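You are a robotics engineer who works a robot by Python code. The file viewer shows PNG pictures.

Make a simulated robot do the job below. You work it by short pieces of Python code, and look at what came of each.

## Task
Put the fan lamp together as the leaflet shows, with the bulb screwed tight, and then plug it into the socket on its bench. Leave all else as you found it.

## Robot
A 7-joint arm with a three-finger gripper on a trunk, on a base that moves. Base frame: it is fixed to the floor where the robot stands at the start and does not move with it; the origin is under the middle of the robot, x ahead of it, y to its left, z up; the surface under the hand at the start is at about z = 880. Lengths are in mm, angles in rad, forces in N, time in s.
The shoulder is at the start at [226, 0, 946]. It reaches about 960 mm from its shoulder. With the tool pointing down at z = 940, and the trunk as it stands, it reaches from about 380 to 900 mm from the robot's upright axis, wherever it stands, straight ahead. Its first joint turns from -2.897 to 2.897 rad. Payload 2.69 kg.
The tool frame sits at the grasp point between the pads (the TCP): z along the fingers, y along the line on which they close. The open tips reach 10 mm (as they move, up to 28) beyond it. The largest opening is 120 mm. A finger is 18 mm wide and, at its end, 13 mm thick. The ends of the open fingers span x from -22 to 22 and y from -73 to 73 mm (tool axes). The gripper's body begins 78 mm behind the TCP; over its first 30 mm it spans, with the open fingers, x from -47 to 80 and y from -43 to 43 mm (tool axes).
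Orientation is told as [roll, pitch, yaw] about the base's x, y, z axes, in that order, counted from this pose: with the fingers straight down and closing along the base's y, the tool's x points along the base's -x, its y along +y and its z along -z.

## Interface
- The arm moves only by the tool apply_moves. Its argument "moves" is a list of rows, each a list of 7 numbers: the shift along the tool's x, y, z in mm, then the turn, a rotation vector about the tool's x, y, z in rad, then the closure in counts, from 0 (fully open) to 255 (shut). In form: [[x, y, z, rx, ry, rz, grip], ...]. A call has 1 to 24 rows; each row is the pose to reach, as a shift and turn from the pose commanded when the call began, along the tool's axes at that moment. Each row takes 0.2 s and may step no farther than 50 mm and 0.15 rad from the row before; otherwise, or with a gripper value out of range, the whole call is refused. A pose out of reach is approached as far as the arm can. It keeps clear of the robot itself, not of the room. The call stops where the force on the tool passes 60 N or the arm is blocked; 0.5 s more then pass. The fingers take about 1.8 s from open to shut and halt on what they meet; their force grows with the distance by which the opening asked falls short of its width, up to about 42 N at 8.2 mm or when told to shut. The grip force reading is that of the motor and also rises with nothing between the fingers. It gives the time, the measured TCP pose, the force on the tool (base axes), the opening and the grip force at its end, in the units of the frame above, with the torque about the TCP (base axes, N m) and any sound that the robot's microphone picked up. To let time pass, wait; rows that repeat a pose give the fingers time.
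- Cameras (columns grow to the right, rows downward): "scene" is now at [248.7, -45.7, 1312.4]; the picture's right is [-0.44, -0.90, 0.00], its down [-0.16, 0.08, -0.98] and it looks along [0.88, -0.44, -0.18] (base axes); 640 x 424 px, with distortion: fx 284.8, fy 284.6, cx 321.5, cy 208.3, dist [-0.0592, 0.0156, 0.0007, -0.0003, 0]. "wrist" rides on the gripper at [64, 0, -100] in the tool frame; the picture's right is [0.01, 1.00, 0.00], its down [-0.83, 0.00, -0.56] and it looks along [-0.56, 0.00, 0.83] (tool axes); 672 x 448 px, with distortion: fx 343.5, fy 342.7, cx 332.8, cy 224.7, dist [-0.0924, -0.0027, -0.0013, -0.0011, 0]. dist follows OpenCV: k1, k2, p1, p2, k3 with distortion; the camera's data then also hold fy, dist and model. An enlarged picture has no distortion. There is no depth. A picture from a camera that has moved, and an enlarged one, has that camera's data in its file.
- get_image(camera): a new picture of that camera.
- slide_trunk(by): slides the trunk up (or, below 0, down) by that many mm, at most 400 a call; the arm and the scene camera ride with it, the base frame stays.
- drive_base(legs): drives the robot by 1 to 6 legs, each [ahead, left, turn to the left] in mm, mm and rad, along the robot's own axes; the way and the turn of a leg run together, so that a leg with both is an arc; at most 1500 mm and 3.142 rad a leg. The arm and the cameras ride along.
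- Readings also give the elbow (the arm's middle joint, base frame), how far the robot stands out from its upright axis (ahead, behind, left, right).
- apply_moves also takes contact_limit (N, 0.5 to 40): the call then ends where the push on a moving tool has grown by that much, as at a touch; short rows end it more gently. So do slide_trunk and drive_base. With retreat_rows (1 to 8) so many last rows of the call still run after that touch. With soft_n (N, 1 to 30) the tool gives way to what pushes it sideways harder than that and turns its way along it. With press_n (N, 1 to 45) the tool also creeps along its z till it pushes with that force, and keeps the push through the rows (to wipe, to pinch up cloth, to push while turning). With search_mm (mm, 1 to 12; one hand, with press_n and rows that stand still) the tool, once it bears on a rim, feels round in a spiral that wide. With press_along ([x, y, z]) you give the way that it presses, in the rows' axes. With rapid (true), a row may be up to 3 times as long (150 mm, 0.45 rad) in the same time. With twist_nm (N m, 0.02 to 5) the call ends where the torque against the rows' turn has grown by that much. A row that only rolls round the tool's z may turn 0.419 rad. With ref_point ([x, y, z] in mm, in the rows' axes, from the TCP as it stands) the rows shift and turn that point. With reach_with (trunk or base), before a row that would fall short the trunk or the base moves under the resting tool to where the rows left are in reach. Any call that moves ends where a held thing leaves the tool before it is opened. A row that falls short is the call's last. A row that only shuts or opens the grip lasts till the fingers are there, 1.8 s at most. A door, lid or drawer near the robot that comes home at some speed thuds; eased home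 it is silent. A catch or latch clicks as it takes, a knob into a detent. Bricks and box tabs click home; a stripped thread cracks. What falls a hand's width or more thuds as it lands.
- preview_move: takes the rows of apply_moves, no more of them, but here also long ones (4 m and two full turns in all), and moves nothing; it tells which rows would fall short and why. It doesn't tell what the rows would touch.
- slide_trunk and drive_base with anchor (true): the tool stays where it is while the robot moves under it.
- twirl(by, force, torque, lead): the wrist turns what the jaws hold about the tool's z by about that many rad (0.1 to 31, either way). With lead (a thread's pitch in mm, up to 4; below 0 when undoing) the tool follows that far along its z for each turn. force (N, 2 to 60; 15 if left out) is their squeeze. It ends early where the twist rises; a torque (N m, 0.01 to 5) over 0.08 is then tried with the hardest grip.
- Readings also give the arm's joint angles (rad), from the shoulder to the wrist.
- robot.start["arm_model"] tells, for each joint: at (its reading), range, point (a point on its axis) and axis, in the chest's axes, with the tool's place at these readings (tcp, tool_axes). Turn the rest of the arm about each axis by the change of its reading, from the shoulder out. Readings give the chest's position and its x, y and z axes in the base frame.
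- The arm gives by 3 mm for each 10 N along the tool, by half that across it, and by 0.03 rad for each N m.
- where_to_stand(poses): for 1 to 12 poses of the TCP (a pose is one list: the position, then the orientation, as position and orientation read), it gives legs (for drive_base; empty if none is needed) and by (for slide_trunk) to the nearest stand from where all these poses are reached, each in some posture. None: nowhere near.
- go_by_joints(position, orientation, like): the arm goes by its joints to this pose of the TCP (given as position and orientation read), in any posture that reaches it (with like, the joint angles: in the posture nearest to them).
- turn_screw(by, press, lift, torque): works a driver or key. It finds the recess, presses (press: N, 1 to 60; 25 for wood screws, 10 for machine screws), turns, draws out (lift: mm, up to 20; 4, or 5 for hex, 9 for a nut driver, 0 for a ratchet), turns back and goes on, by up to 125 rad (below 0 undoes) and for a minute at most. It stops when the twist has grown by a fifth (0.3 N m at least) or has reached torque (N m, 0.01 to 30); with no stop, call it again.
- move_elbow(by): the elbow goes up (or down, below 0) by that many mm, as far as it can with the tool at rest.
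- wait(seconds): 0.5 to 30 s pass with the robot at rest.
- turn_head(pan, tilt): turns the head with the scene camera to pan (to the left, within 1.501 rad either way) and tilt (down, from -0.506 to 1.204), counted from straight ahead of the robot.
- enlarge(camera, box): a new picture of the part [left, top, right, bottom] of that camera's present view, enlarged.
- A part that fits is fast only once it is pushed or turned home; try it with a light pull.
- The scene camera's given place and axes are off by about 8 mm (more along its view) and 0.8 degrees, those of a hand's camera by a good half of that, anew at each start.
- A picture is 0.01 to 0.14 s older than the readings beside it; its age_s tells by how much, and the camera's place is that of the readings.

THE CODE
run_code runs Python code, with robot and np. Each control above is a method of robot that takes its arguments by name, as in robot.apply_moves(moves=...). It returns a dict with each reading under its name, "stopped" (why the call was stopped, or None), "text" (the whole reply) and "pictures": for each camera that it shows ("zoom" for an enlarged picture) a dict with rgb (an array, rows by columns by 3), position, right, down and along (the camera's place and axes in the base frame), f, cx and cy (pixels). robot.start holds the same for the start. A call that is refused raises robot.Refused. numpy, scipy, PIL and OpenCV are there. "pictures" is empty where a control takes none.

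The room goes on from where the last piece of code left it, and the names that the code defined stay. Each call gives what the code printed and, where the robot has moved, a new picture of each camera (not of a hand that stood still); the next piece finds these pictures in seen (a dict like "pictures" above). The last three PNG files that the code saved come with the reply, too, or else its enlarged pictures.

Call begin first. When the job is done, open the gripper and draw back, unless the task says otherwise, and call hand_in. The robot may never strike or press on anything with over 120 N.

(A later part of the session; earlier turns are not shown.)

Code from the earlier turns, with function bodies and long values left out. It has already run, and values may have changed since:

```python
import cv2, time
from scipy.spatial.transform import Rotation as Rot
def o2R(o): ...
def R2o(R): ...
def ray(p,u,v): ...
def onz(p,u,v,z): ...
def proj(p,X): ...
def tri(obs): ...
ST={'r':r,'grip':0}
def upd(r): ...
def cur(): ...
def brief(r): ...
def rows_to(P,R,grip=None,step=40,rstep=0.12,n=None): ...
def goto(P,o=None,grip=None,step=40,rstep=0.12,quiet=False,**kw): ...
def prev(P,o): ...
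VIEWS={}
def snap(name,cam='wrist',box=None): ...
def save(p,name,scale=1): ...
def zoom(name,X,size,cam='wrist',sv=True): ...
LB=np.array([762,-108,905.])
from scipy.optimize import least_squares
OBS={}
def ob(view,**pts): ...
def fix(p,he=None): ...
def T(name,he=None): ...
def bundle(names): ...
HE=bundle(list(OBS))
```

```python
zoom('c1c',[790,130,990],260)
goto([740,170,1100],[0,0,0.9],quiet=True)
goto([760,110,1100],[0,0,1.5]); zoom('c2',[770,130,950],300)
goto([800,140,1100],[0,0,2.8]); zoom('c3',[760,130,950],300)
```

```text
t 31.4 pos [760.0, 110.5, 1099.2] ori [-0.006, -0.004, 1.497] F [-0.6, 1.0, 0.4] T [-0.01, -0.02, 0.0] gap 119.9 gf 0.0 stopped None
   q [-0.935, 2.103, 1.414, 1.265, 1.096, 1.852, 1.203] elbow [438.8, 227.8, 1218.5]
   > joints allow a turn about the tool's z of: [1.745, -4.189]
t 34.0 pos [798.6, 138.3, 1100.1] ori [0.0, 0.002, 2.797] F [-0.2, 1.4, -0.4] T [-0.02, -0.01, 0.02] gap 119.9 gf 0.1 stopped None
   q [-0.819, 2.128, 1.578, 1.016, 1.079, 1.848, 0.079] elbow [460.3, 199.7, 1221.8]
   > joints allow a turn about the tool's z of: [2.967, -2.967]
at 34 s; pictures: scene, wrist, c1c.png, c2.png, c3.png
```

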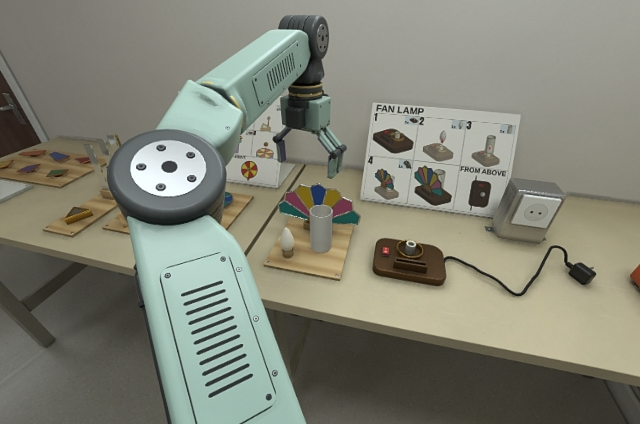

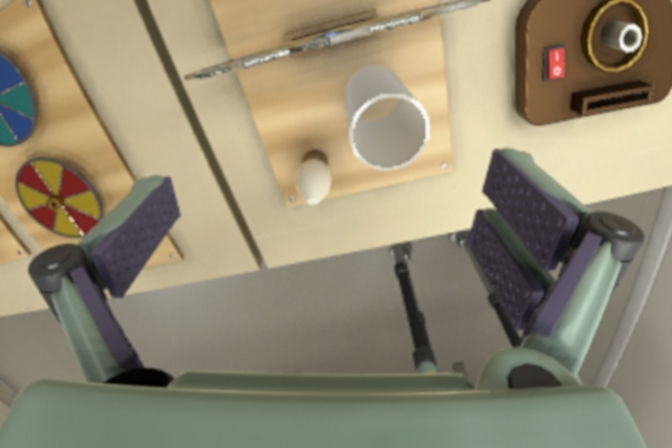

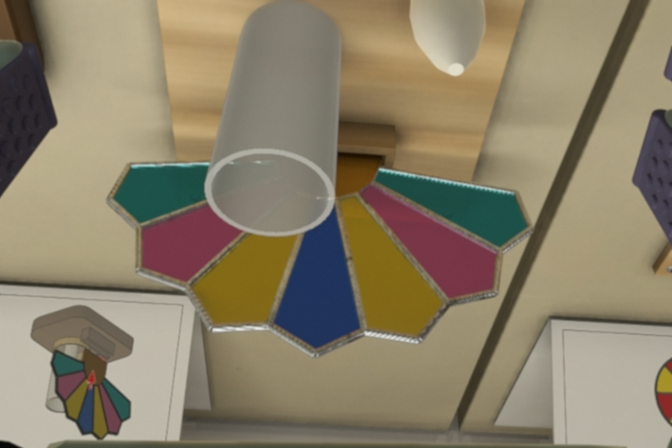

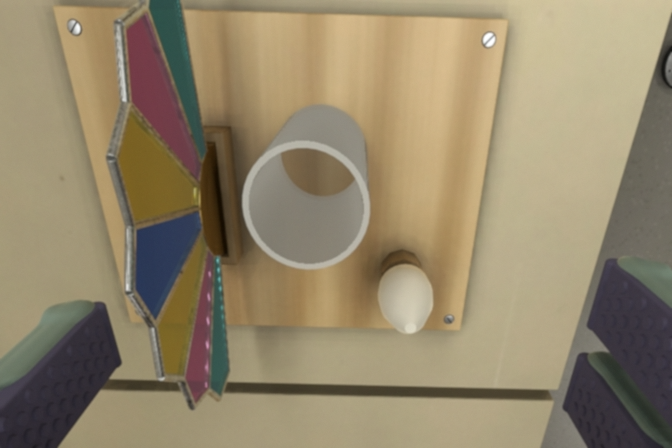

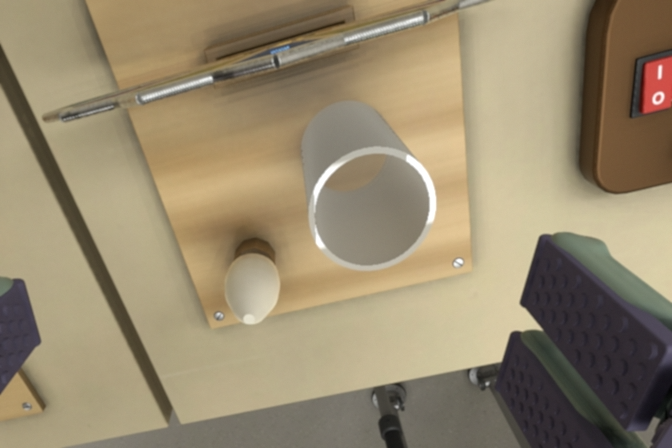

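```python
ob('c1',BT=(439,228),SFR=(186,52),SFL=(506.5,84),CT=(280.5,332))
ob('c1b',BT=(368,437),SFL=(563.5,28))
ob('c1c',BT=(456,69),CT=(270,192))
ob('c2',BT=(409.5,328),SFR=(488.5,39.5),SFL=(449,319),CT=(306.5,205))
ob('c3',BT=(249,319),SFR=(458,262.5),SFL=(219,315.5),CT=(372,208.5))
for n in ('BT','SFR','SFL','CT'): print(n,T(n))
HE=bundle(list(OBS))
for n in OBS: print(n,T(n))
def tr(*a): return tri([(fix(v),u,w) for v,u,w in a])
print('fan top',tr(('c1c',316,355),('c2',128,292),('c3',275,62)))
print('fan left tip',tr(('c1c',533,230),('c2',219,400),('c3',44,118)))
print('fan right yellow',tr(('c1c',211,332),('c2',110,157),('c3',427,16)))
print('fan left yellow',tr(('c1c',420,342),('c2',161,379),('c3',139,100)))
zc=T('CT')[0][2]
for v,a,b in (('c2',(243,205),(370,205)),('c3',(308,208),(436,208)),('c1c',(205,190),(335,194))):
    print('chimney OD',np.linalg.norm(onz(fix(v),*a,zc)-onz(fix(v),*b,zc)))
zc=T('RC')[0][2]
print('ring OD',np.linalg.norm(onz(fix('b7'),229,267,zc)-onz(fix('b7'),451,267,zc)),'ID',np.linalg.norm(onz(fix('b7'),237,267,zc)-onz(fix('b7'),443,267,zc)))
zc=T('H')[0][2]
print('holder OD',np.linalg.norm(onz(fix('b7'),296,299,zc)-onz(fix('b7'),382,299,zc)),'ID',np.linalg.norm(onz(fix('b7'),309,299,zc)-onz(fix('b7'),369,299,zc)))
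```

```text
BT (array([734.629, 177.268, 966.639]), [0.25, 0.34, 0.05, 0.1, 0.32])
SFR (array([688.287,  55.413, 886.656]), [0.5, 1.02, 0.94])
SFL (array([702.029, 216.018, 885.782]), [0.49, 0.62, 1.28, 0.61])
CT (array([778.48 , 105.785, 990.523]), [0.1, 0.23, 0.41, 0.33])
he [ -3.156   1.243  -5.091   0.53    8.621 -10.121] sd [0.472 0.372 0.969 1.277 1.558 2.175] rms mm 0.5406674428240948
O (array([758.671, -50.53 , 909.908]), [0.66, 0.46, 0.36, 0.83, 0.71, 0.46, 0.85])
I (array([770.219, -51.452, 908.298]), [0.59, 0.38, 0.51, 0.97, 0.74, 0.51, 0.86])
H (array([ 775.043, -106.176,  926.806]), [0.45, 0.77, 0.26, 0.92, 0.92, 0.54, 0.89])
RC (array([ 775.023, -106.11 ,  910.057]), [0.46, 0.12, 1.0, 0.98, 1.37, 0.51, 1.06])
RF (array([ 716.267, -132.416,  921.374]), [0.59, 0.6, 0.9, 0.8, 0.98, 0.4, 1.04])
RB (array([ 723.99 , -133.007,  921.245]), [0.54, 0.85, 1.02, 0.75, 0.74, 0.43, 1.04])
LF (array([721.177, -70.374, 921.297]), [0.53, 0.72, 0.65, 0.75, 1.21, 0.42, 1.15])
LB (array([728.922, -71.005, 921.465]), [0.87, 0.81, 0.34, 0.73, 0.92, 0.53, 0.81])
BT (array([734.644, 177.177, 966.273]), [0.24, 0.36, 0.05, 0.05, 0.32])
SFR (array([688.658,  55.91 , 886.952]), [0.49, 0.85, 0.94])
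SFL (array([702.194, 215.674, 886.16 ]), [0.36, 0.47, 1.06, 0.49])
CT (array([778.441, 105.943, 990.064]), [0.11, 0.24, 0.44, 0.32])
fan top (array([ 843.651,  124.497, 1024.11 ]), [0.79, 1.08, 0.76])
fan left tip (array([849.895, 231.512, 947.051]), [0.24, 0.48, 0.4])
fan right yellow (array([ 839.512,   78.749, 1016.018]), [0.4, 0.66, 0.42])
fan left yellow (array([ 846.643,  169.552, 1015.278]), [0.8, 0.53, 0.52])
chimney OD 51.49853284621632
chimney OD 51.81879708215399
chimney OD 51.39174821558317
ring OD 59.63617413849556 ID 55.338068051981296
holder OD 21.627771930049988 ID 15.089142659823379
at 34 s; pictures: none, as the robot has not moved
```

```python
X,e=tr(('c1b',349,312),('c1',432,182),('c2',405.5,294),('c3',253,285));print(X,e)
c=fix('c1b');print('dia',184/c['f']*((X-c['position'])@c['along']))
goto([700,170,1090],[0,0,1.4],quiet=True)
goto([690,177,1070],[0,0,-0.1])
GM=[]
def grip(g,n=1,quiet=False):
    ST['grip']=g
    r=upd(robot.apply_moves(moves=[[0,0,0,0,0,0,g]]*n))
    if not quiet: brief(r)
    return r
for g in (60,120,150,170,190,210,235,255):
    r=grip(g,2,True); GM.append((g,r['finger_gap'])); print(g,r['finger_gap'],r['grasp_force'])
    if g in(190,255): save(snap('g%d'%g),'g%d.png'%g)
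zoom('s_g',cur()[0]+[0,0,10],220,'scene')
```

```text
[734.752 176.874 928.253] [0.9, 0.58, 1.55, 0.28]
dia 31.66718329737647
t 40.0 pos [689.3, 177.4, 1071.6] ori [-0.005, -0.003, -0.097] F [0.2, 0.1, -0.8] T [-0.02, 0.01, 0.02] gap 119.9 gf 0.1 stopped None
   q [-1.178, 1.876, 1.154, 1.532, 1.251, 1.976, 2.752] elbow [384.4, 298.4, 1155.0]
   > joints allow a turn about the tool's z of: [0.175, -1.745]
60 92.0 0.1
120 64.0 0.1
150 48.6 0.0
170 40.0 0.1
190 30.6 0.0
210 20.6 0.0
235 9.5 0.0
255 0.0 26.1
at 47 s; pictures: scene, wrist, g190.png, g255.png, s_g.png
```

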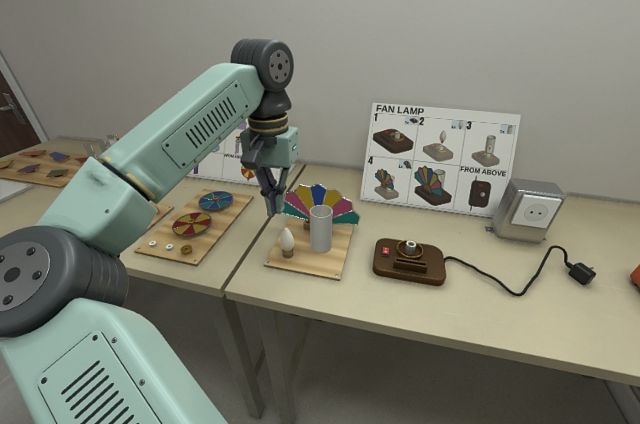

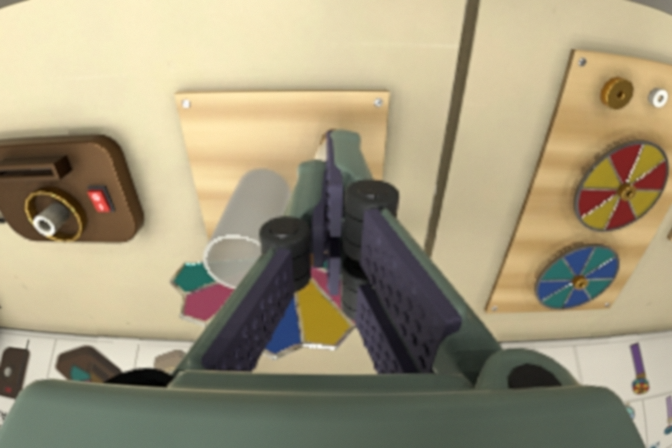

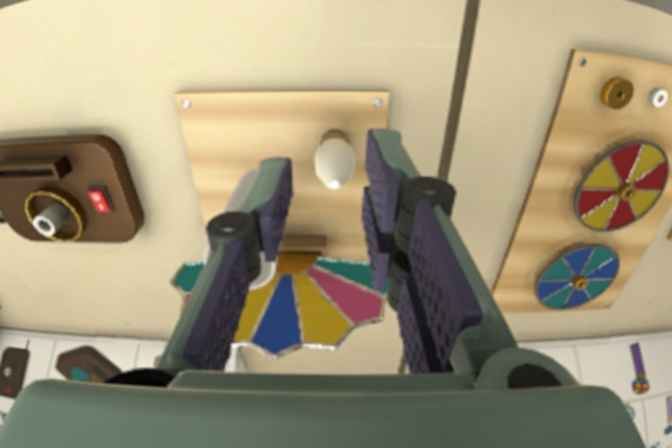

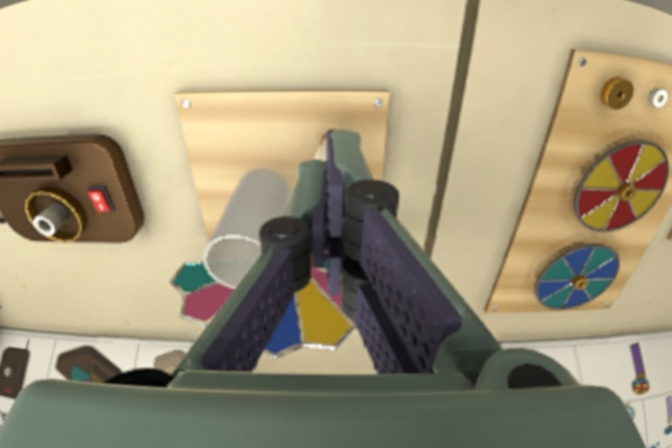

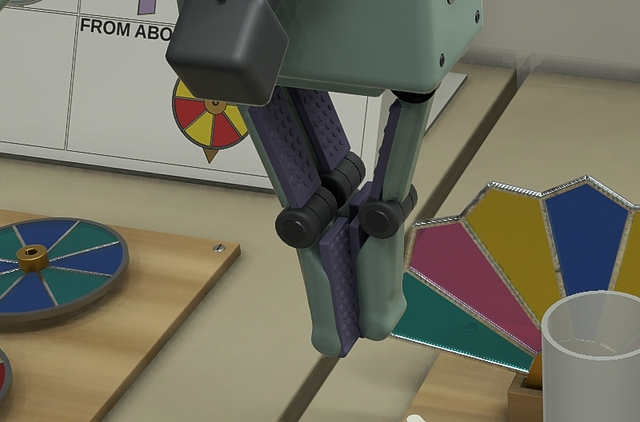

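```python
def tool_pt(view,u,v,axis,val):
    c=fix(view);o,d=ray(c,u,v);o=c['R'].T@(o-c['tcp']);d=c['R'].T@d
    return o+d*(val-o[axis])/d[axis]
print('finger tip',tool_pt('g190',368,130,0,22),tool_pt('g190',368,130,1,15.3))
print('thumb tip',tool_pt('g190',291,159,0,9),tool_pt('g190',291,159,1,-15.3))
print('thumb pad top',tool_pt('g190',272,240,0,9),tool_pt('g190',274,262,0,-9))
print('finger pad top',tool_pt('g190',383,205,0,22))
def cnt(gap): return int(round(255*(1-gap/120)))
def settle(P,o,tol=0.4,n=3,**kw):
    # go, then correct the remaining error
    R=o2R(o) if np.ndim(o)==1 else o
    r=goto(P,R,quiet=True,**kw)
    for i in range(n):
        if r['stopped']: break
        p,Rc=cur()
        if np.linalg.norm(p-P)<tol and np.linalg.norm(Rot.from_matrix(Rc.T@R).as_rotvec())<0.004: break
        r=goto(P,R,quiet=True,**kw)
    brief(r); return r
grip(cnt(54),1,True)
BULB=np.array([734.7,177.1,928])
settle([734.7,177.1,1010],[0,0,-0.2])
zoom('d1',BULB,110)
```

```text
finger tip [22.    14.641 17.66 ] [20.116 15.3   23.604]
thumb tip [  9.    -13.741  21.137] [  3.703 -15.3    33.962]
thumb pad top [  9.    -13.163 -32.061] [ -9.    -15.91  -19.017]
finger pad top [ 22.     13.25  -36.079]
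t 50.8 pos [733.9, 176.2, 1010.2] ori [-0.005, -0.01, -0.2] F [-0.6, 0.1, 0.8] T [-0.04, 0.0, 0.03] gap 53.5 gf 0.2 stopped None
   q [-1.115, 1.845, 1.299, 1.48, 1.309, 1.848, 2.899] elbow [408.8, 295.2, 1135.7]
   > joints allow a turn about the tool's z of: [0.0, -5.934]
at 51 s; pictures: scene, wrist, d1.png
```

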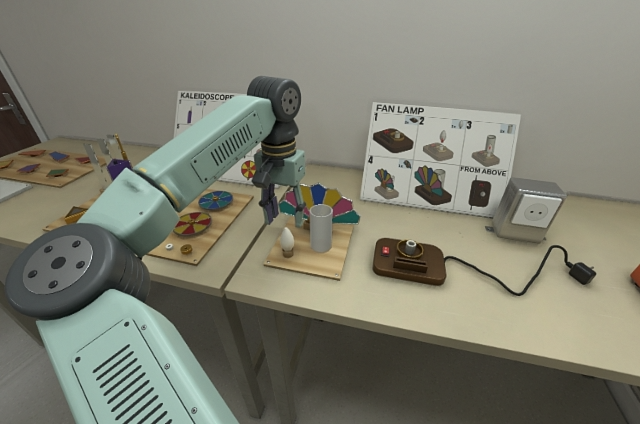

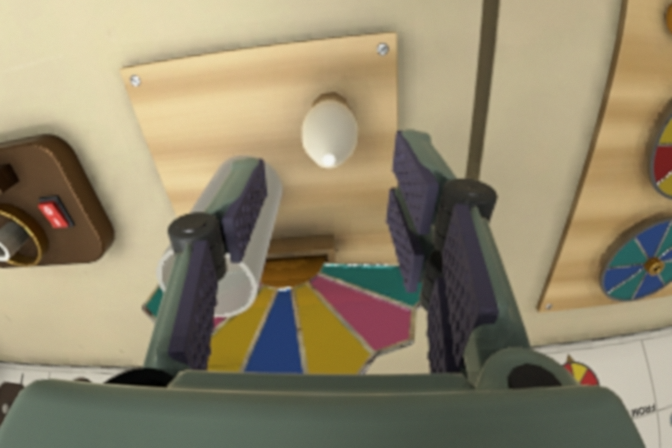

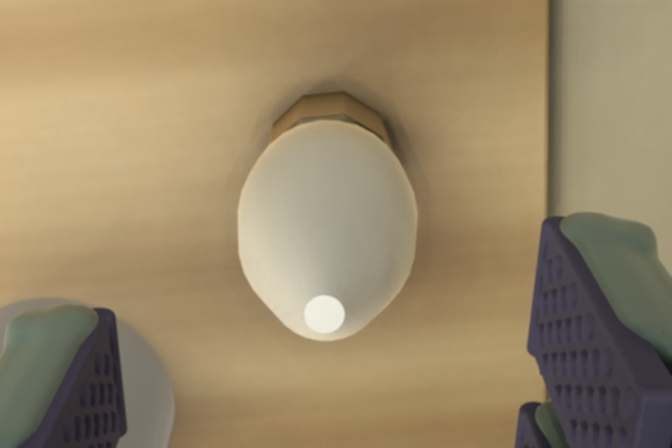

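```python
print(onz(fix('d1'),324.5,314,966.3), onz(fix('d1'),328,226,928))
for i in range(4):
    r=goto([734.7,177.1,1000],[0,0,-0.2],quiet=True); print(r['position'],r['orientation'],r['t'])
r=upd(robot.wait(seconds=1)); print(r['position'],r['orientation'],r['force'],r['ft_torque'])
```

```text
[736.691 176.808 966.3  ] [736.802 176.875 928.   ]
[735.2, 176.9, 1000.7] [-0.001, 0.002, -0.198] 51.5
[735.3, 177.1, 1000.5] [-0.001, 0.002, -0.198] 51.7
[735.3, 177.1, 1000.6] [-0.001, 0.002, -0.198] 52.0
[733.9, 178.6, 998.7] [0.004, -0.004, -0.207] 52.5
[734.0, 178.7, 998.5] [0.004, -0.004, -0.207] [-0.8, 0.3, -0.5] [0.0, -0.01, -0.02]
at 54 s; pictures: scene, wrist
```

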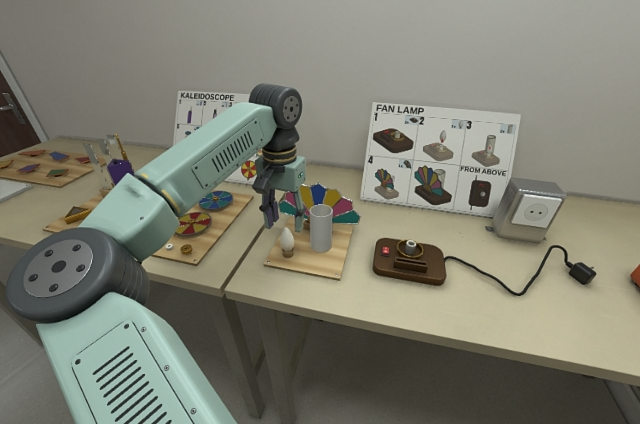

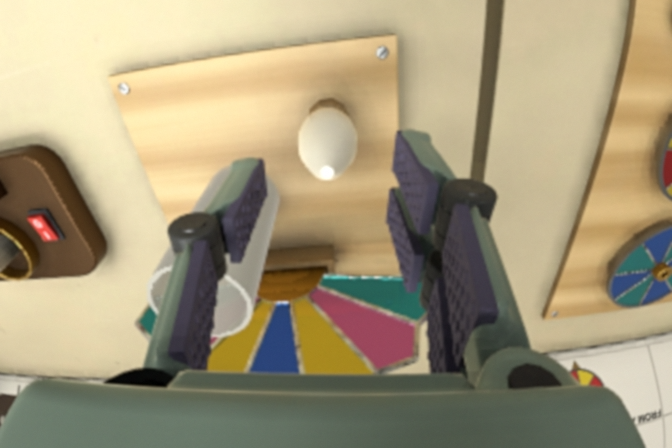

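```python
z=zoom('d2',BULB+[0,0,20],90)
def blob(view,u,v,rad=40,thr=None):
    g=cv2.cvtColor(VIEWS[view]['rgb'],cv2.COLOR_RGB2GRAY).astype(float)
    u,v=int(u),int(v);w=g[max(0,v-rad):v+rad,max(0,u-rad):u+rad]
    t=g[v,u]-8 if thr is None else thr
    n,lab=cv2.connectedComponents((w>t).astype(np.uint8))
    m=lab==lab[v-max(0,v-rad),u-max(0,u-rad)];ys,xs=np.nonzero(m)
    return xs.mean()+max(0,u-rad),ys.mean()+max(0,v-rad),m.sum()
print(proj(fix('d2'),[734.7,177.1,966.3]))
```

```text
[[323.339 260.491]]
at 54 s; pictures: d2.png
```

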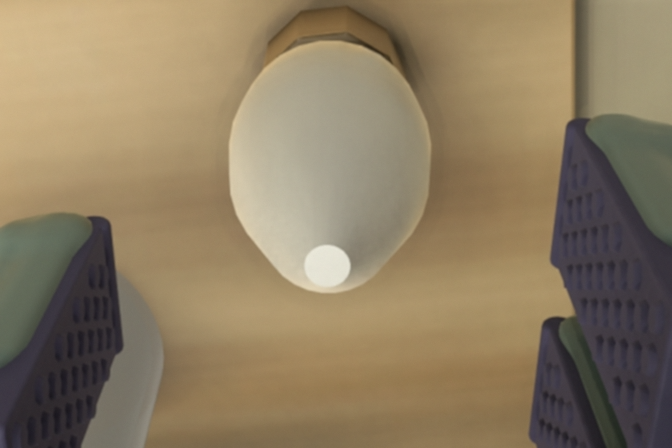

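```python
ob('d1',BT=(324.5,314));ob('d2',BT=(327.5,266));print(T('BT'))
CMD={'p':np.array([734.4,177.6,999.3]),'R':o2R([0.002,-0.002,-0.203])}
def sync():
    CMD['p'],CMD['R']=cur()
def mv(P=None,o=None,grip=None,step=40,rstep=0.12,quiet=False,gain=0.3,extra=0,**kw):
    P=CMD['p'].copy() if P is None else np.array(P,float)
    R=CMD['R'].copy() if o is None else (o2R(o) if np.ndim(o)==1 else o)
    if grip is not None: ST['grip']=grip
    while True:
        p,Rc=CMD['p'],CMD['R']
        d=Rc.T@(P-p); rv=Rot.from_matrix(Rc.T@R).as_rotvec()
        n=max(1,int(np.ceil(max(np.linalg.norm(d)/step,np.linalg.norm(rv)/rstep))))
        m=min(n,24-extra)
        rows=[[*map(float,d*i/n),*map(float,rv*i/n),ST['grip']] for i in range(1,m+1)]
        if m==n: rows+= [rows[-1]]*extra
        r=upd(robot.apply_moves(moves=rows,**kw))
        if r['stopped'] or 'out of reach' in r['text'] or kw.get('press_n') or kw.get('soft_n'):
            sync(); brief(r); return r
        CMD['p']=p+Rc@d*m/n; CMD['R']=Rc@Rot.from_rotvec(rv*m/n).as_matrix()
        if m==n: break
    pm,Rm=cur()
    CMD['p']=CMD['p']+gain*(pm-CMD['p'])
    CMD['R']=CMD['R']@Rot.from_rotvec(gain*Rot.from_matrix(CMD['R'].T@Rm).as_rotvec()).as_matrix()
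    if not quiet: brief(r)
    return r
mv([735.3,177.2,960],[0,0,-0.2],contact_limit=5)
mv([735.3,177.2,933],[0,0,-0.2],contact_limit=5)
z=zoom('d3',BULB+[0,0,20],90)
```

```text
(array([735.032, 177.155, 966.504]), [0.21, 0.77, 0.43, 0.38, 0.38, 1.48, 0.51])
t 55.5 pos [732.8, 179.6, 959.9] ori [0.004, -0.004, -0.207] F [0.6, -0.2, 0.2] T [0.02, 0.01, 0.02] gap 53.5 gf 0.1 stopped None
   q [-1.141, 1.777, 1.351, 1.56, 1.367, 1.782, 2.883] elbow [401.1, 305.2, 1109.0]
   > joints allow a turn about the tool's z of: [0.0, -5.934]
t 57.1 pos [733.8, 176.7, 932.8] ori [0.003, -0.002, -0.204] F [0.0, 0.3, 0.7] T [0.03, 0.01, 0.0] gap 53.5 gf 0.2 stopped None
   q [-1.145, 1.742, 1.384, 1.59, 1.395, 1.751, 2.869] elbow [401.0, 308.2, 1099.1]
   > joints allow a turn about the tool's z of: [0.0, -5.934]
at 57 s; pictures: scene, wrist, d3.png
```

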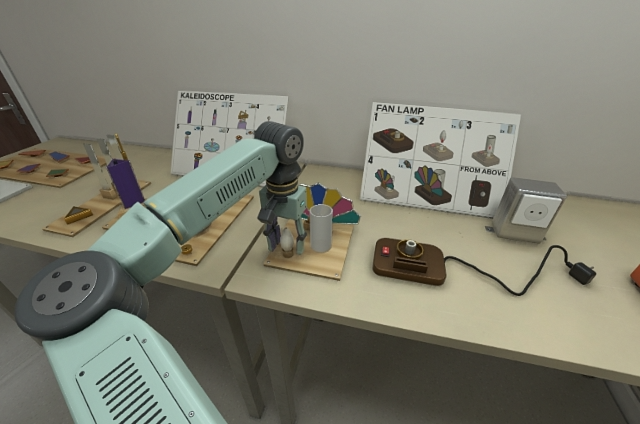

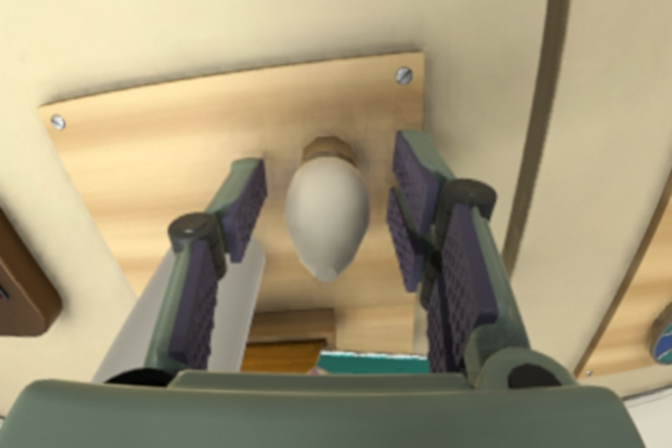

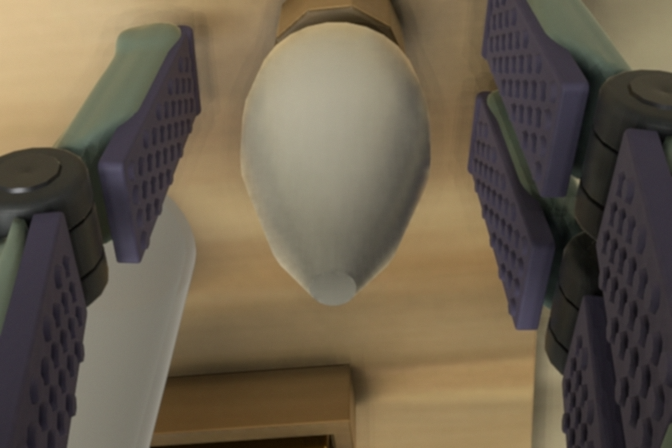

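```python
print('tip',tool_pt('d3',334,288,2,-33.7), 'belly',tool_pt('d3',336,148,2,4.8))
for nm,u,v,ax,val in (('far finger top far corner',516,326,0,-22),('far finger top near',534,243,0,-4),('far finger tip far',469,168,0,-22),('far finger tip near',477,95,0,-4),('near top far',541,194,0,4),('near top near',567,86,0,22),('thumb top far',141,260,0,-9),('thumb top near',128,170,0,9),('thumb tip near',192,28,0,9),('thumb tip far',199,110,0,-9)):
    print(nm,tool_pt('d3',u,v,ax,val))
```

```text
tip [ -2.657   2.261 -33.7  ] belly [-5.935  2.056  4.8  ]
far finger top far corner [-22.     29.85  -19.917]
far finger top near [ -4.     29.347 -22.475]
far finger tip far [-22.     28.545  24.382]
far finger tip near [-4.    27.696 21.128]
near top far [  4.     29.085 -22.318]
near top near [ 22.     28.244 -26.933]
thumb top far [ -9.    -24.964 -21.272]
thumb top near [  9.    -23.249 -25.782]
thumb tip near [  9.    -22.953  19.04 ]
thumb tip far [ -9.    -23.926  22.832]
at 57 s; pictures: none, as the robot has not moved
```

```python
for k,p in VIEWS.items():
    if p['cam']=='wrist':
        R=p['R'];print(k,R.T@(p['position']-p['tcp']),R.T@p['right'],R.T@p['along'],p['f'],p['cx'],p['cy'])
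r=robot.get_image(camera='wrist');print(r.keys(), r['text'])
```

```text
a1 [ 63.097   0.478 -98.312] [0.003 1.    0.001] [-0.557  0.001  0.831] 343.5 332.8 224.7
a2 [ 63.5    -0.209 -98.905] [0.004 1.    0.001] [-0.556  0.001  0.831] 343.5 332.8 224.7
a3 [ 62.5     0.459 -98.099] [0.004 1.    0.001] [-0.556  0.001  0.831] 343.5 332.8 224.7
a3z [ 62.5     0.459 -98.099] [0.004 1.    0.001] [-0.556  0.001  0.831] 936.7 300.6 377.9
a4 [ 63.097  -2.647 -99.534] [ 0.004  1.    -0.001] [-0.556  0.003  0.831] 343.5 332.8 224.7
b4 [ 63.097  -2.647 -99.534] [ 0.004  1.    -0.001] [-0.556  0.003  0.831] 976.3 294.1 458.5
b5 [ 64.752  -2.161 -99.247] [0.004 1.    0.001] [-0.556  0.001  0.831] 925.3 340.5 416.5
b6 [ 62.499   1.009 -99.141] [ 0.004  1.    -0.001] [-0.557  0.003  0.83 ] 991.3 402.7 373.3
b7 [ 63.803   1.205 -98.797] [ 0.003  1.    -0.002] [-0.555  0.003  0.832] 793.4 357.0 369.2
b8 [ 63.745  -0.086 -97.47 ] [0.004 1.    0.   ] [-0.556  0.002  0.831] 879.3 237.7 428.5
b9 [ 64.267   0.311 -99.143] [0.005 1.    0.002] [-0.556  0.001  0.831] 912.2 288.7 335.7
c1 [ 63.665  -0.478 -99.883] [0.008 1.    0.001] [-0.556  0.004  0.831] 579.4 358.6 287.7
c1b [ 63.665  -0.478 -99.883] [0.008 1.    0.001] [-0.556  0.004  0.831] 1658.9 138.9 611.4
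c1c [ 63.665  -0.478 -99.883] [0.008 1.    0.001] [-0.556  0.004  0.831] 678.6 361.9 139.5
c2 [  65.398   -0.351 -100.062] [ 0.006  1.    -0.001] [-0.556  0.004  0.831] 520.6 355.3 375.8
c3 [ 64.198  -2.253 -98.472] [ 0.003  1.    -0.002] [-0.558  0.004  0.83 ] 535.5 281.4 354.8
g190 [ 63.26    0.06  -97.492] [ 0.007  1.    -0.001] [-0.555  0.005  0.832] 343.5 332.8 224.7
g255 [ 63.26    0.06  -97.492] [ 0.007  1.    -0.001] [-0.555  0.005  0.832] 343.5 332.8 224.7
d1 [  63.135    0.784 -100.142] [0.005 1.    0.   ] [-0.556  0.002  0.831] 1100.1 334.5 520.6
d2 [ 64.548  -0.775 -99.563] [0.005 1.    0.001] [-0.556  0.002  0.831] 1176.2 345.3 443.6
d3 [  64.076    1.504 -100.224] [0.008 1.    0.   ] [-0.555  0.004  0.832] 771.7 346.8 174.5
dict_keys(['stopped', 'text', 'taken', 'pictures']) taken
at 57 s; pictures: none, as the robot has not moved
```

```python
ws=[p for p in VIEWS.values() if p['cam']=='wrist']
CP=np.array([63.8,-0.1,-99.4])
def camR(p): return np.stack([p['right'],p['down'],p['along']],1)
CR=Rot.from_matrix([p['R'].T@camR(p) for p in ws]).mean().as_matrix()
def cam_tcp(p):
    R=Rot.from_matrix(camR(p)@CR.T).as_matrix(); return p['position']-R@CP,R
def tool_cam(view):
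    p=dict(VIEWS[view] if isinstance(view,str) else view)
    M=Rot.from_rotvec(HE[3:]).as_matrix()@CR
    p['position']=CP+HE[:3];p['right'],p['down'],p['along']=M[:,0],M[:,1],M[:,2]
    return p
def tool_pt(view,u,v,axis,val):
    o,d=ray(tool_cam(view),u,v); return o+d*(val-o[axis])/d[axis]
print(cam_tcp(VIEWS['d3'])[0],CMD['p'])
c=tool_cam('d3');o,d=ray(c,336,148);print('belly by size',o+d*31.7*c['f']/(431-241)/(d@c['along']))
mv([736,177.6,933],[0,0,-0.2],gain=0.1)
mv(grip=cnt(38),gain=0,quiet=True)
mv(grip=cnt(28.3),gain=0,extra=3)
z=zoom('d4',BULB+[0,0,10],90)
```

```text
[733.777 178.483 933.561] [734.85 177.05 932.94]
belly by size [-6.336  0.304  5.567]
t 57.7 pos [734.9, 176.9, 933.1] ori [0.003, -0.002, -0.204] F [-0.9, -0.1, -0.1] T [-0.03, 0.02, 0.01] gap 53.5 gf 0.1 stopped None
   q [-1.141, 1.744, 1.386, 1.581, 1.395, 1.751, 2.871] elbow [406.9, 306.4, 1097.7]
   > joints allow a turn about the tool's z of: [0.0, -5.934]
t 59.5 pos [734.9, 176.9, 933.1] ori [0.003, -0.002, -0.204] F [0.0, 0.1, -0.6] T [-0.03, 0.02, 0.03] gap 30.3 gf 8.0 stopped None
   q [-1.141, 1.744, 1.386, 1.581, 1.395, 1.751, 2.871] elbow [406.9, 306.4, 1097.7]
   > mean force: [-0.06, -0.14, 0.04]
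   > joints allow a turn about the tool's z of: [0.0, -5.934]
at 60 s; pictures: scene, wrist, d4.png
```

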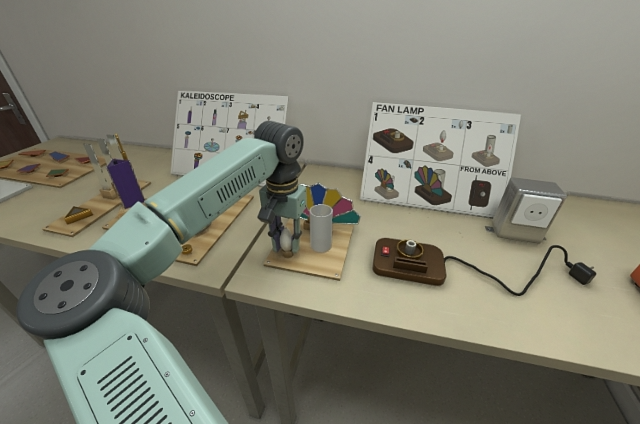

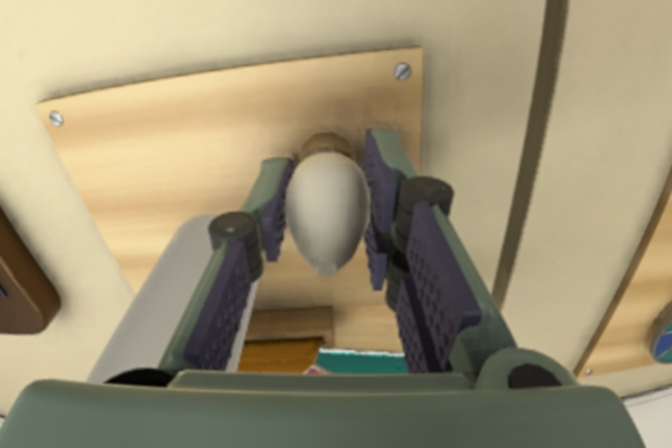

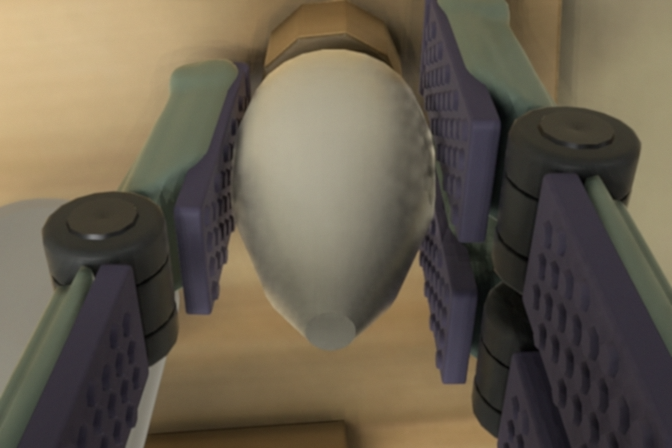

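```python
mv(grip=cnt(27),gain=0,extra=2)
mv(CMD['p']+[0,0,25],contact_limit=8,gain=0.1)
mv(CMD['p']+[0,0,90],gain=0.1,extra=2)
zoom('d5',cur()[0]+[0,0,-5],100)
zoom('s5',cur()[0]+[0,0,-10],130,'scene')
```

```text
t 60.3 pos [736.2, 177.6, 933.8] ori [0.003, -0.002, -0.204] F [1.0, 0.4, 0.1] T [-0.02, -0.03, 0.01] gap 30.3 gf 11.8 stopped None
   q [-1.141, 1.744, 1.384, 1.581, 1.395, 1.752, 2.871] elbow [406.9, 306.4, 1097.7]
   > mean force: [0.14, 0.17, 0.08]
   > joints allow a turn about the tool's z of: [0.0, -5.934]
t 61.7 pos [734.3, 176.6, 959.0] ori [0.003, -0.004, -0.204] F [0.7, 0.2, -0.4] T [0.03, 0.0, 0.03] gap 30.3 gf 13.3 stopped None
   q [-1.133, 1.777, 1.356, 1.552, 1.367, 1.784, 2.88] elbow [406.6, 302.0, 1112.6]
   > joints allow a turn about the tool's z of: [0.0, -5.934]
t 62.9 pos [736.1, 177.0, 1046.2] ori [0.003, -0.002, -0.204] F [1.0, -0.1, 0.3] T [-0.05, 0.01, 0.0] gap 30.3 gf 13.4 stopped None
   q [-1.082, 1.895, 1.272, 1.4, 1.285, 1.906, 2.929] elbow [414.7, 282.0, 1152.2]
   > mean force: [-0.11, 0.13, 0.62]
   > joints allow a turn about the tool's z of: [0.0, -5.934]
at 63 s; pictures: scene, wrist, d5.png, s5.png
```

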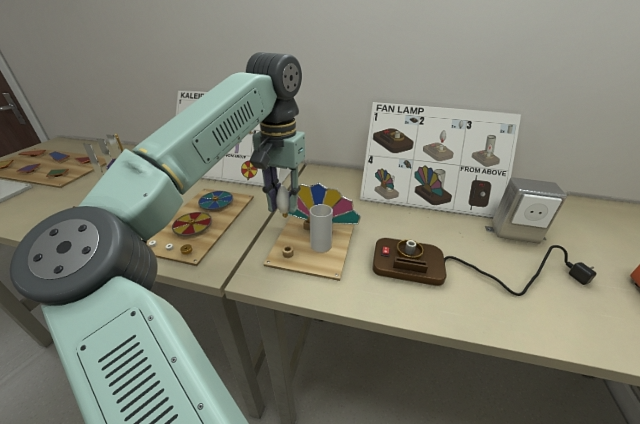

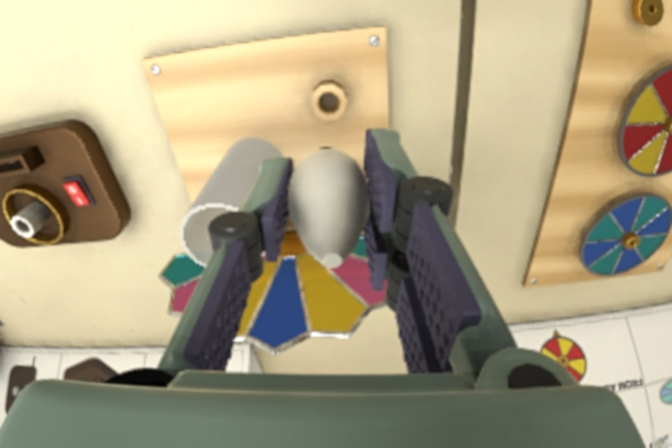

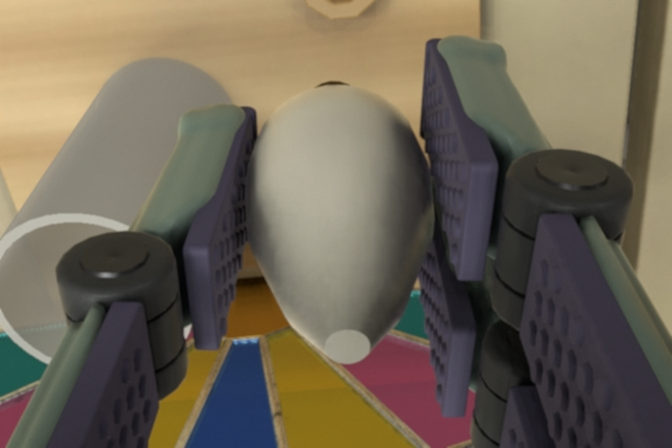

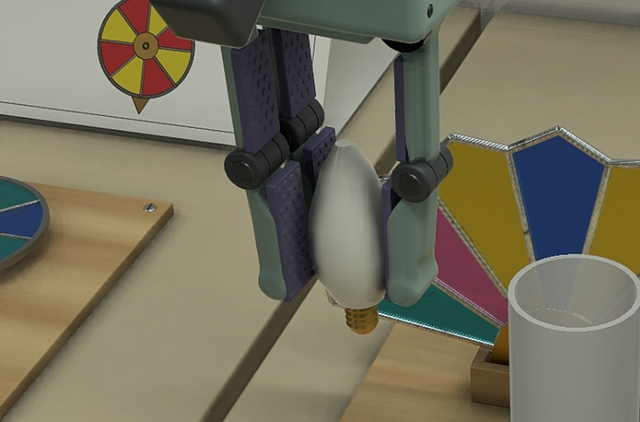

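```python
mv([720,177,1080],[0,0,-0.1],quiet=True)
mv([700,-100,1080],[0,0,-0.2],quiet=True)
for i,yw in enumerate((-0.2,1.37,2.94)):
    mv([700,-100,1040],[0,0,yw],gain=0.2,extra=2)
    zoom('e%d'%i,CMD['p']+[0,0,-5],120,'scene')
    snap('ew%d'%i)
```

```text
t 66.3 pos [701.2, -99.5, 1040.3] ori [-0.008, 0.002, -0.202] F [0.1, -0.3, 0.2] T [0.01, 0.0, -0.03] gap 30.3 gf 12.8 stopped None
   q [-0.709, 1.997, 1.318, 1.637, 1.114, 1.77, 2.313] elbow [495.5, 184.7, 1189.3]
   > mean force: [0.33, 0.03, -0.34]
   > joints allow a turn about the tool's z of: [0.698, -5.411]
t 69.5 pos [700.4, -99.9, 1040.5] ori [0.001, 0.002, 1.372] F [-0.1, -0.4, -0.6] T [0.02, -0.01, 0.01] gap 30.3 gf 12.6 stopped None
   q [-0.709, 2.004, 1.323, 1.639, 1.11, 1.765, 0.738] elbow [493.8, 181.7, 1189.4]
   > mean force: [0.0, -0.32, -0.55]
   > joints allow a turn about the tool's z of: [2.269, -3.84]
t 72.9 pos [700.0, -100.1, 1040.7] ori [0.0, 0.0, 2.938] F [0.3, 0.3, -0.2] T [0.0, 0.02, -0.03] gap 30.3 gf 13.2 stopped None
   q [-0.712, 2.023, 1.339, 1.639, 1.096, 1.751, -0.82] elbow [490.4, 180.7, 1193.3]
   > mean force: [-0.01, -0.19, 0.38]
   > joints allow a turn about the tool's z of: [3.84, -2.269]
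at 73 s; pictures: scene, wrist, e0.png, e1.png, e2.png
```

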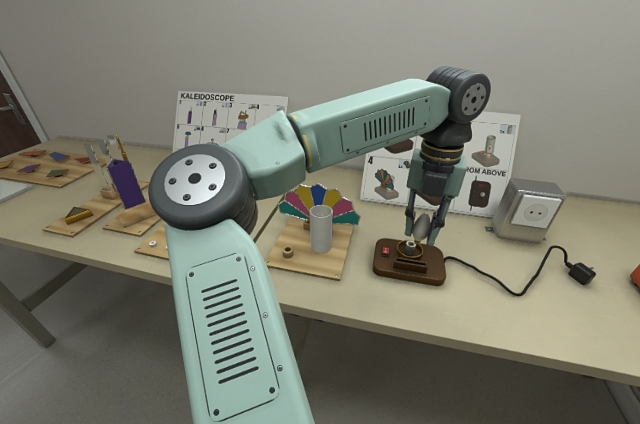

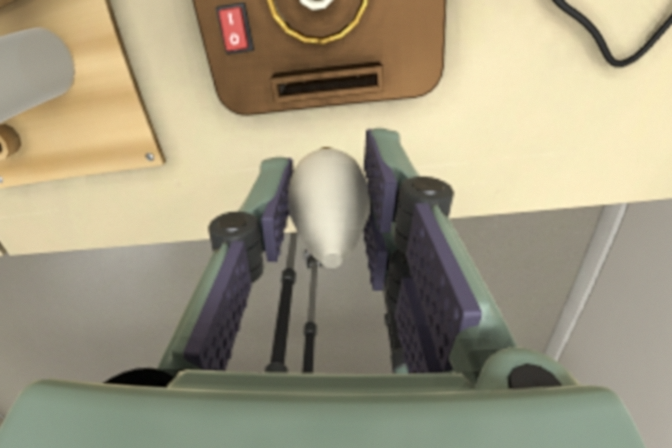

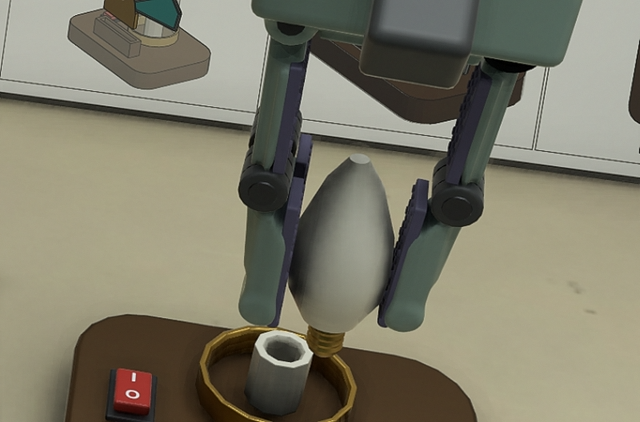

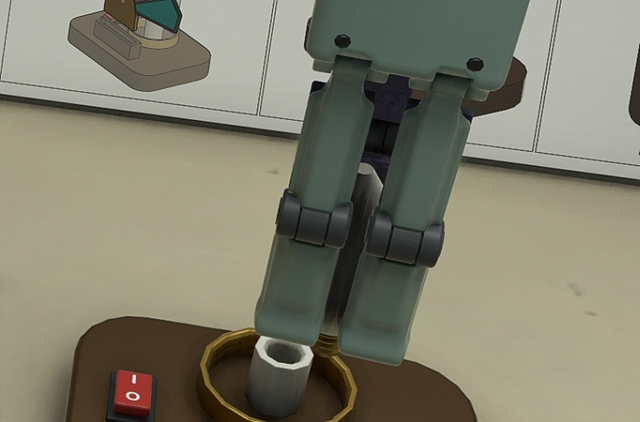

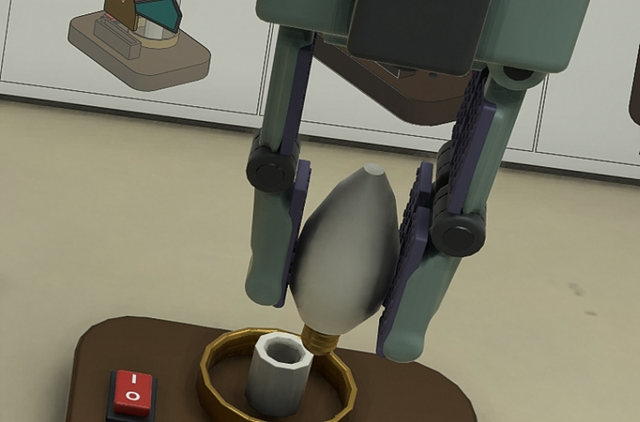

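```python
def fit_inhand(obs,zguess):
    # obs: (scene view, yaw, u, v); unknown tool point + common 3D offset of scene cam
    def res(x):
        out=[]
        for v,P,o,uv in obs:
            c=VIEWS[v];X=np.array(P)+o2R(o)@x[:3]+x[3:6]
            out+=list((proj(c,X)[0]-uv)/1.5)
        return np.r_[out,(x[2]-zguess)/1.0,x[3:6]/8]
    s=least_squares(res,np.r_[0,0,zguess,0,0,0]);return s.x,s.fun
P=[700,-100,1040]
print(fit_inhand([('e0',P,[0,0,-.2],(359,159)),('e1',P,[0,0,1.37],(364,169)),('e2',P,[0,0,2.94],(373,169))],-33))
print(fit_inhand([('e0',P,[0,0,-.2],(323,349)),('e2',P,[0,0,2.94],(317,347))],44))
print(tool_pt('d5',347,346,2,-33),tool_pt('d5',333,100,2,44))
print('scene offset at holder', proj(VIEWS['e0'],T('H')[0]))
c=VIEWS['e0']
for uv in((359,159),(323,349)):
    o,d=ray(c,*uv); print(o+d*(700-o[0])/d[0])
print('thread dia',34/c['f']*((np.array([700,-100,1000])-c['position'])@c['along']))
```

```text
(array([ -1.069,   2.158, -32.827,  -9.582,  -8.28 , -11.085]), array([ 0.087,  0.933, -0.708, -0.476,  0.574, -0.56 ,  0.173, -1.198,
       -1.035, -1.386]))
(array([ 0.524, -1.06 , 44.134, -9.527, -8.298, -8.594]), array([-0.026, -0.051, -0.026, -0.051,  0.134, -1.191, -1.037, -1.074]))
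[  2.061   1.988 -33.   ] [ 1.135 -0.804 44.   ]
scene offset at holder [[257.418 320.498]]
[ 700.    -108.463 1056.848]
[ 700.    -112.144  978.626]
thread dia 11.293288252975833
at 73 s; pictures: none, as the robot has not moved
```

```python
H=np.array([775.05,-106.15,927.0])
foot=np.array([0.6,-1.0,46.]);ax=np.array([0.012,-0.04,1.]);ax/=np.linalg.norm(ax)
def align(a):
    v=np.cross(a,[0,0,1.]);return Rot.from_rotvec(v/np.linalg.norm(v)*np.arcsin(np.linalg.norm(v))).as_matrix()
Rb=o2R([0,0,-0.1])@align(ax);print(Rb@ax,R2o(Rb))
mv([720,-100,1040],[0,0,1.4],quiet=True)
mv(H+[0,0,40]-Rb@foot,Rb,gain=0.2)
mv(H+[0,0,7]-Rb@foot,Rb,gain=0.2,contact_limit=4)
zoom('f1',H+[0,0,10],90,'scene');zoom('f1w',H,110)
```

```text
[ 0.  0. -1.] [ 0.04  -0.012 -0.1  ]
t 79.0 pos [775.3, -106.3, 1011.7] ori [0.037, -0.011, -0.097] F [0.8, -0.7, -0.9] T [-0.03, 0.02, 0.02] gap 30.3 gf 13.0 stopped None
   q [-0.524, 1.859, 1.335, 1.389, 1.354, 1.864, 2.314] elbow [541.4, 140.5, 1144.9]
   > joints allow a turn about the tool's z of: [0.698, -5.411]
t 80.7 pos [775.7, -106.5, 981.3] ori [0.038, -0.011, -0.103] F [0.3, -0.2, -1.7] T [0.0, 0.0, 0.01] gap 30.3 gf 13.0 stopped None
   q [-0.545, 1.834, 1.382, 1.438, 1.361, 1.806, 2.307] elbow [542.1, 150.4, 1131.6]
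   > joints allow a turn about the tool's z of: [0.698, -5.411]
at 81 s; pictures: scene, wrist, f1.png, f1w.png
```

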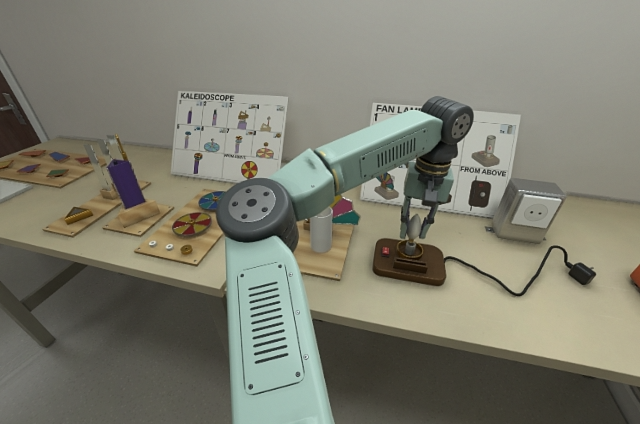

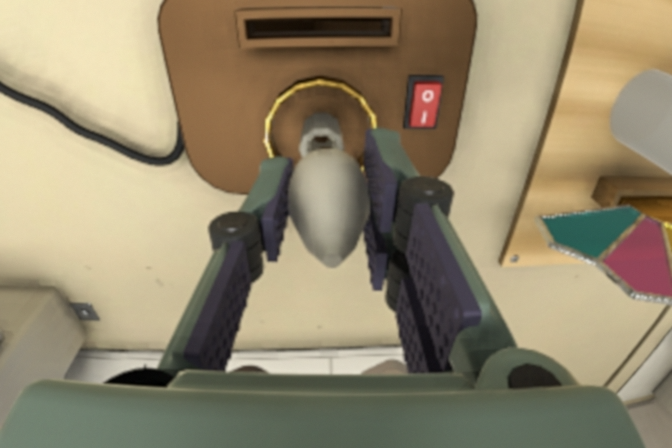

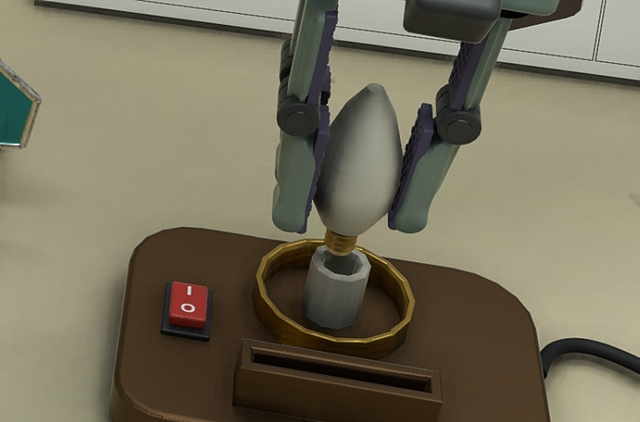

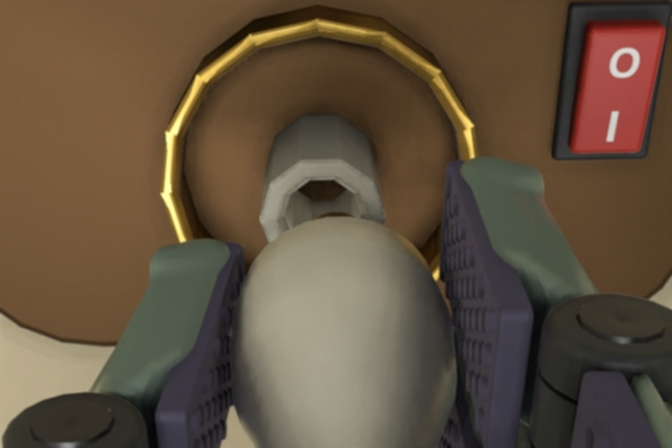

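```python
c=tool_cam('f1w');o,d=ray(c,322.5,217);Xh=o+d*21.6*c['f']/(385-260)/(d@c['along']);print('holder in tool',Xh, 'expected',CMD['R'].T@(H-CMD['p']))
# PnP on the known base points
def pnp(view,pts):
    c=tool_cam(view);names=list(pts)
    X=np.array([T(n)[0] if isinstance(n,str) else n for n in names]);uv=np.array([pts[n] for n in names],float)
    p0,R0_=CMD['p'],CMD['R']
    def res(x):
        R=R0_@Rot.from_rotvec(x[3:]*1e-3).as_matrix()
        return np.r_[((proj(c,(X-p0-x[:3])@R)-uv)/2.0).ravel(),x[:3]/3,x[3:]/4]
    s=least_squares(res,np.zeros(6));return p0+s.x[:3],s.x[3:],s.fun[:-6]*2
print(pnp('f1w',dict(O=(624,63),I=(613,126),H=(322.5,217),RC=(322,175))),CMD['p'])
mv(CMD['p']+[0,-1.9,-5],gain=0,contact_limit=3)
zoom('f2',H+[0,0,10],90,'scene');zoom('f2w',H,110)
```

```text
holder in tool [ 0.325 -3.173 53.878] expected [ 0.804 -1.38  53.247]
(array([ 775.019, -105.144,  981.467]), array([ 0.614, -1.051, -2.77 ]), array([ 0.54 , -1.166, -0.616, -1.179,  0.23 , -2.887, -0.049,  5.588])) [ 775.151 -106.892  980.266]
t 81.4 pos [776.2, -108.3, 975.9] ori [0.038, -0.011, -0.104] F [0.6, 0.3, 0.8] T [0.01, -0.01, 0.01] gap 30.3 gf 13.0 stopped None
   q [-0.543, 1.827, 1.388, 1.445, 1.367, 1.799, 2.302] elbow [540.5, 150.3, 1130.0]
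   > joints allow a turn about the tool's z of: [0.698, -5.411]
at 81 s; pictures: scene, wrist, f2.png, f2w.png
```

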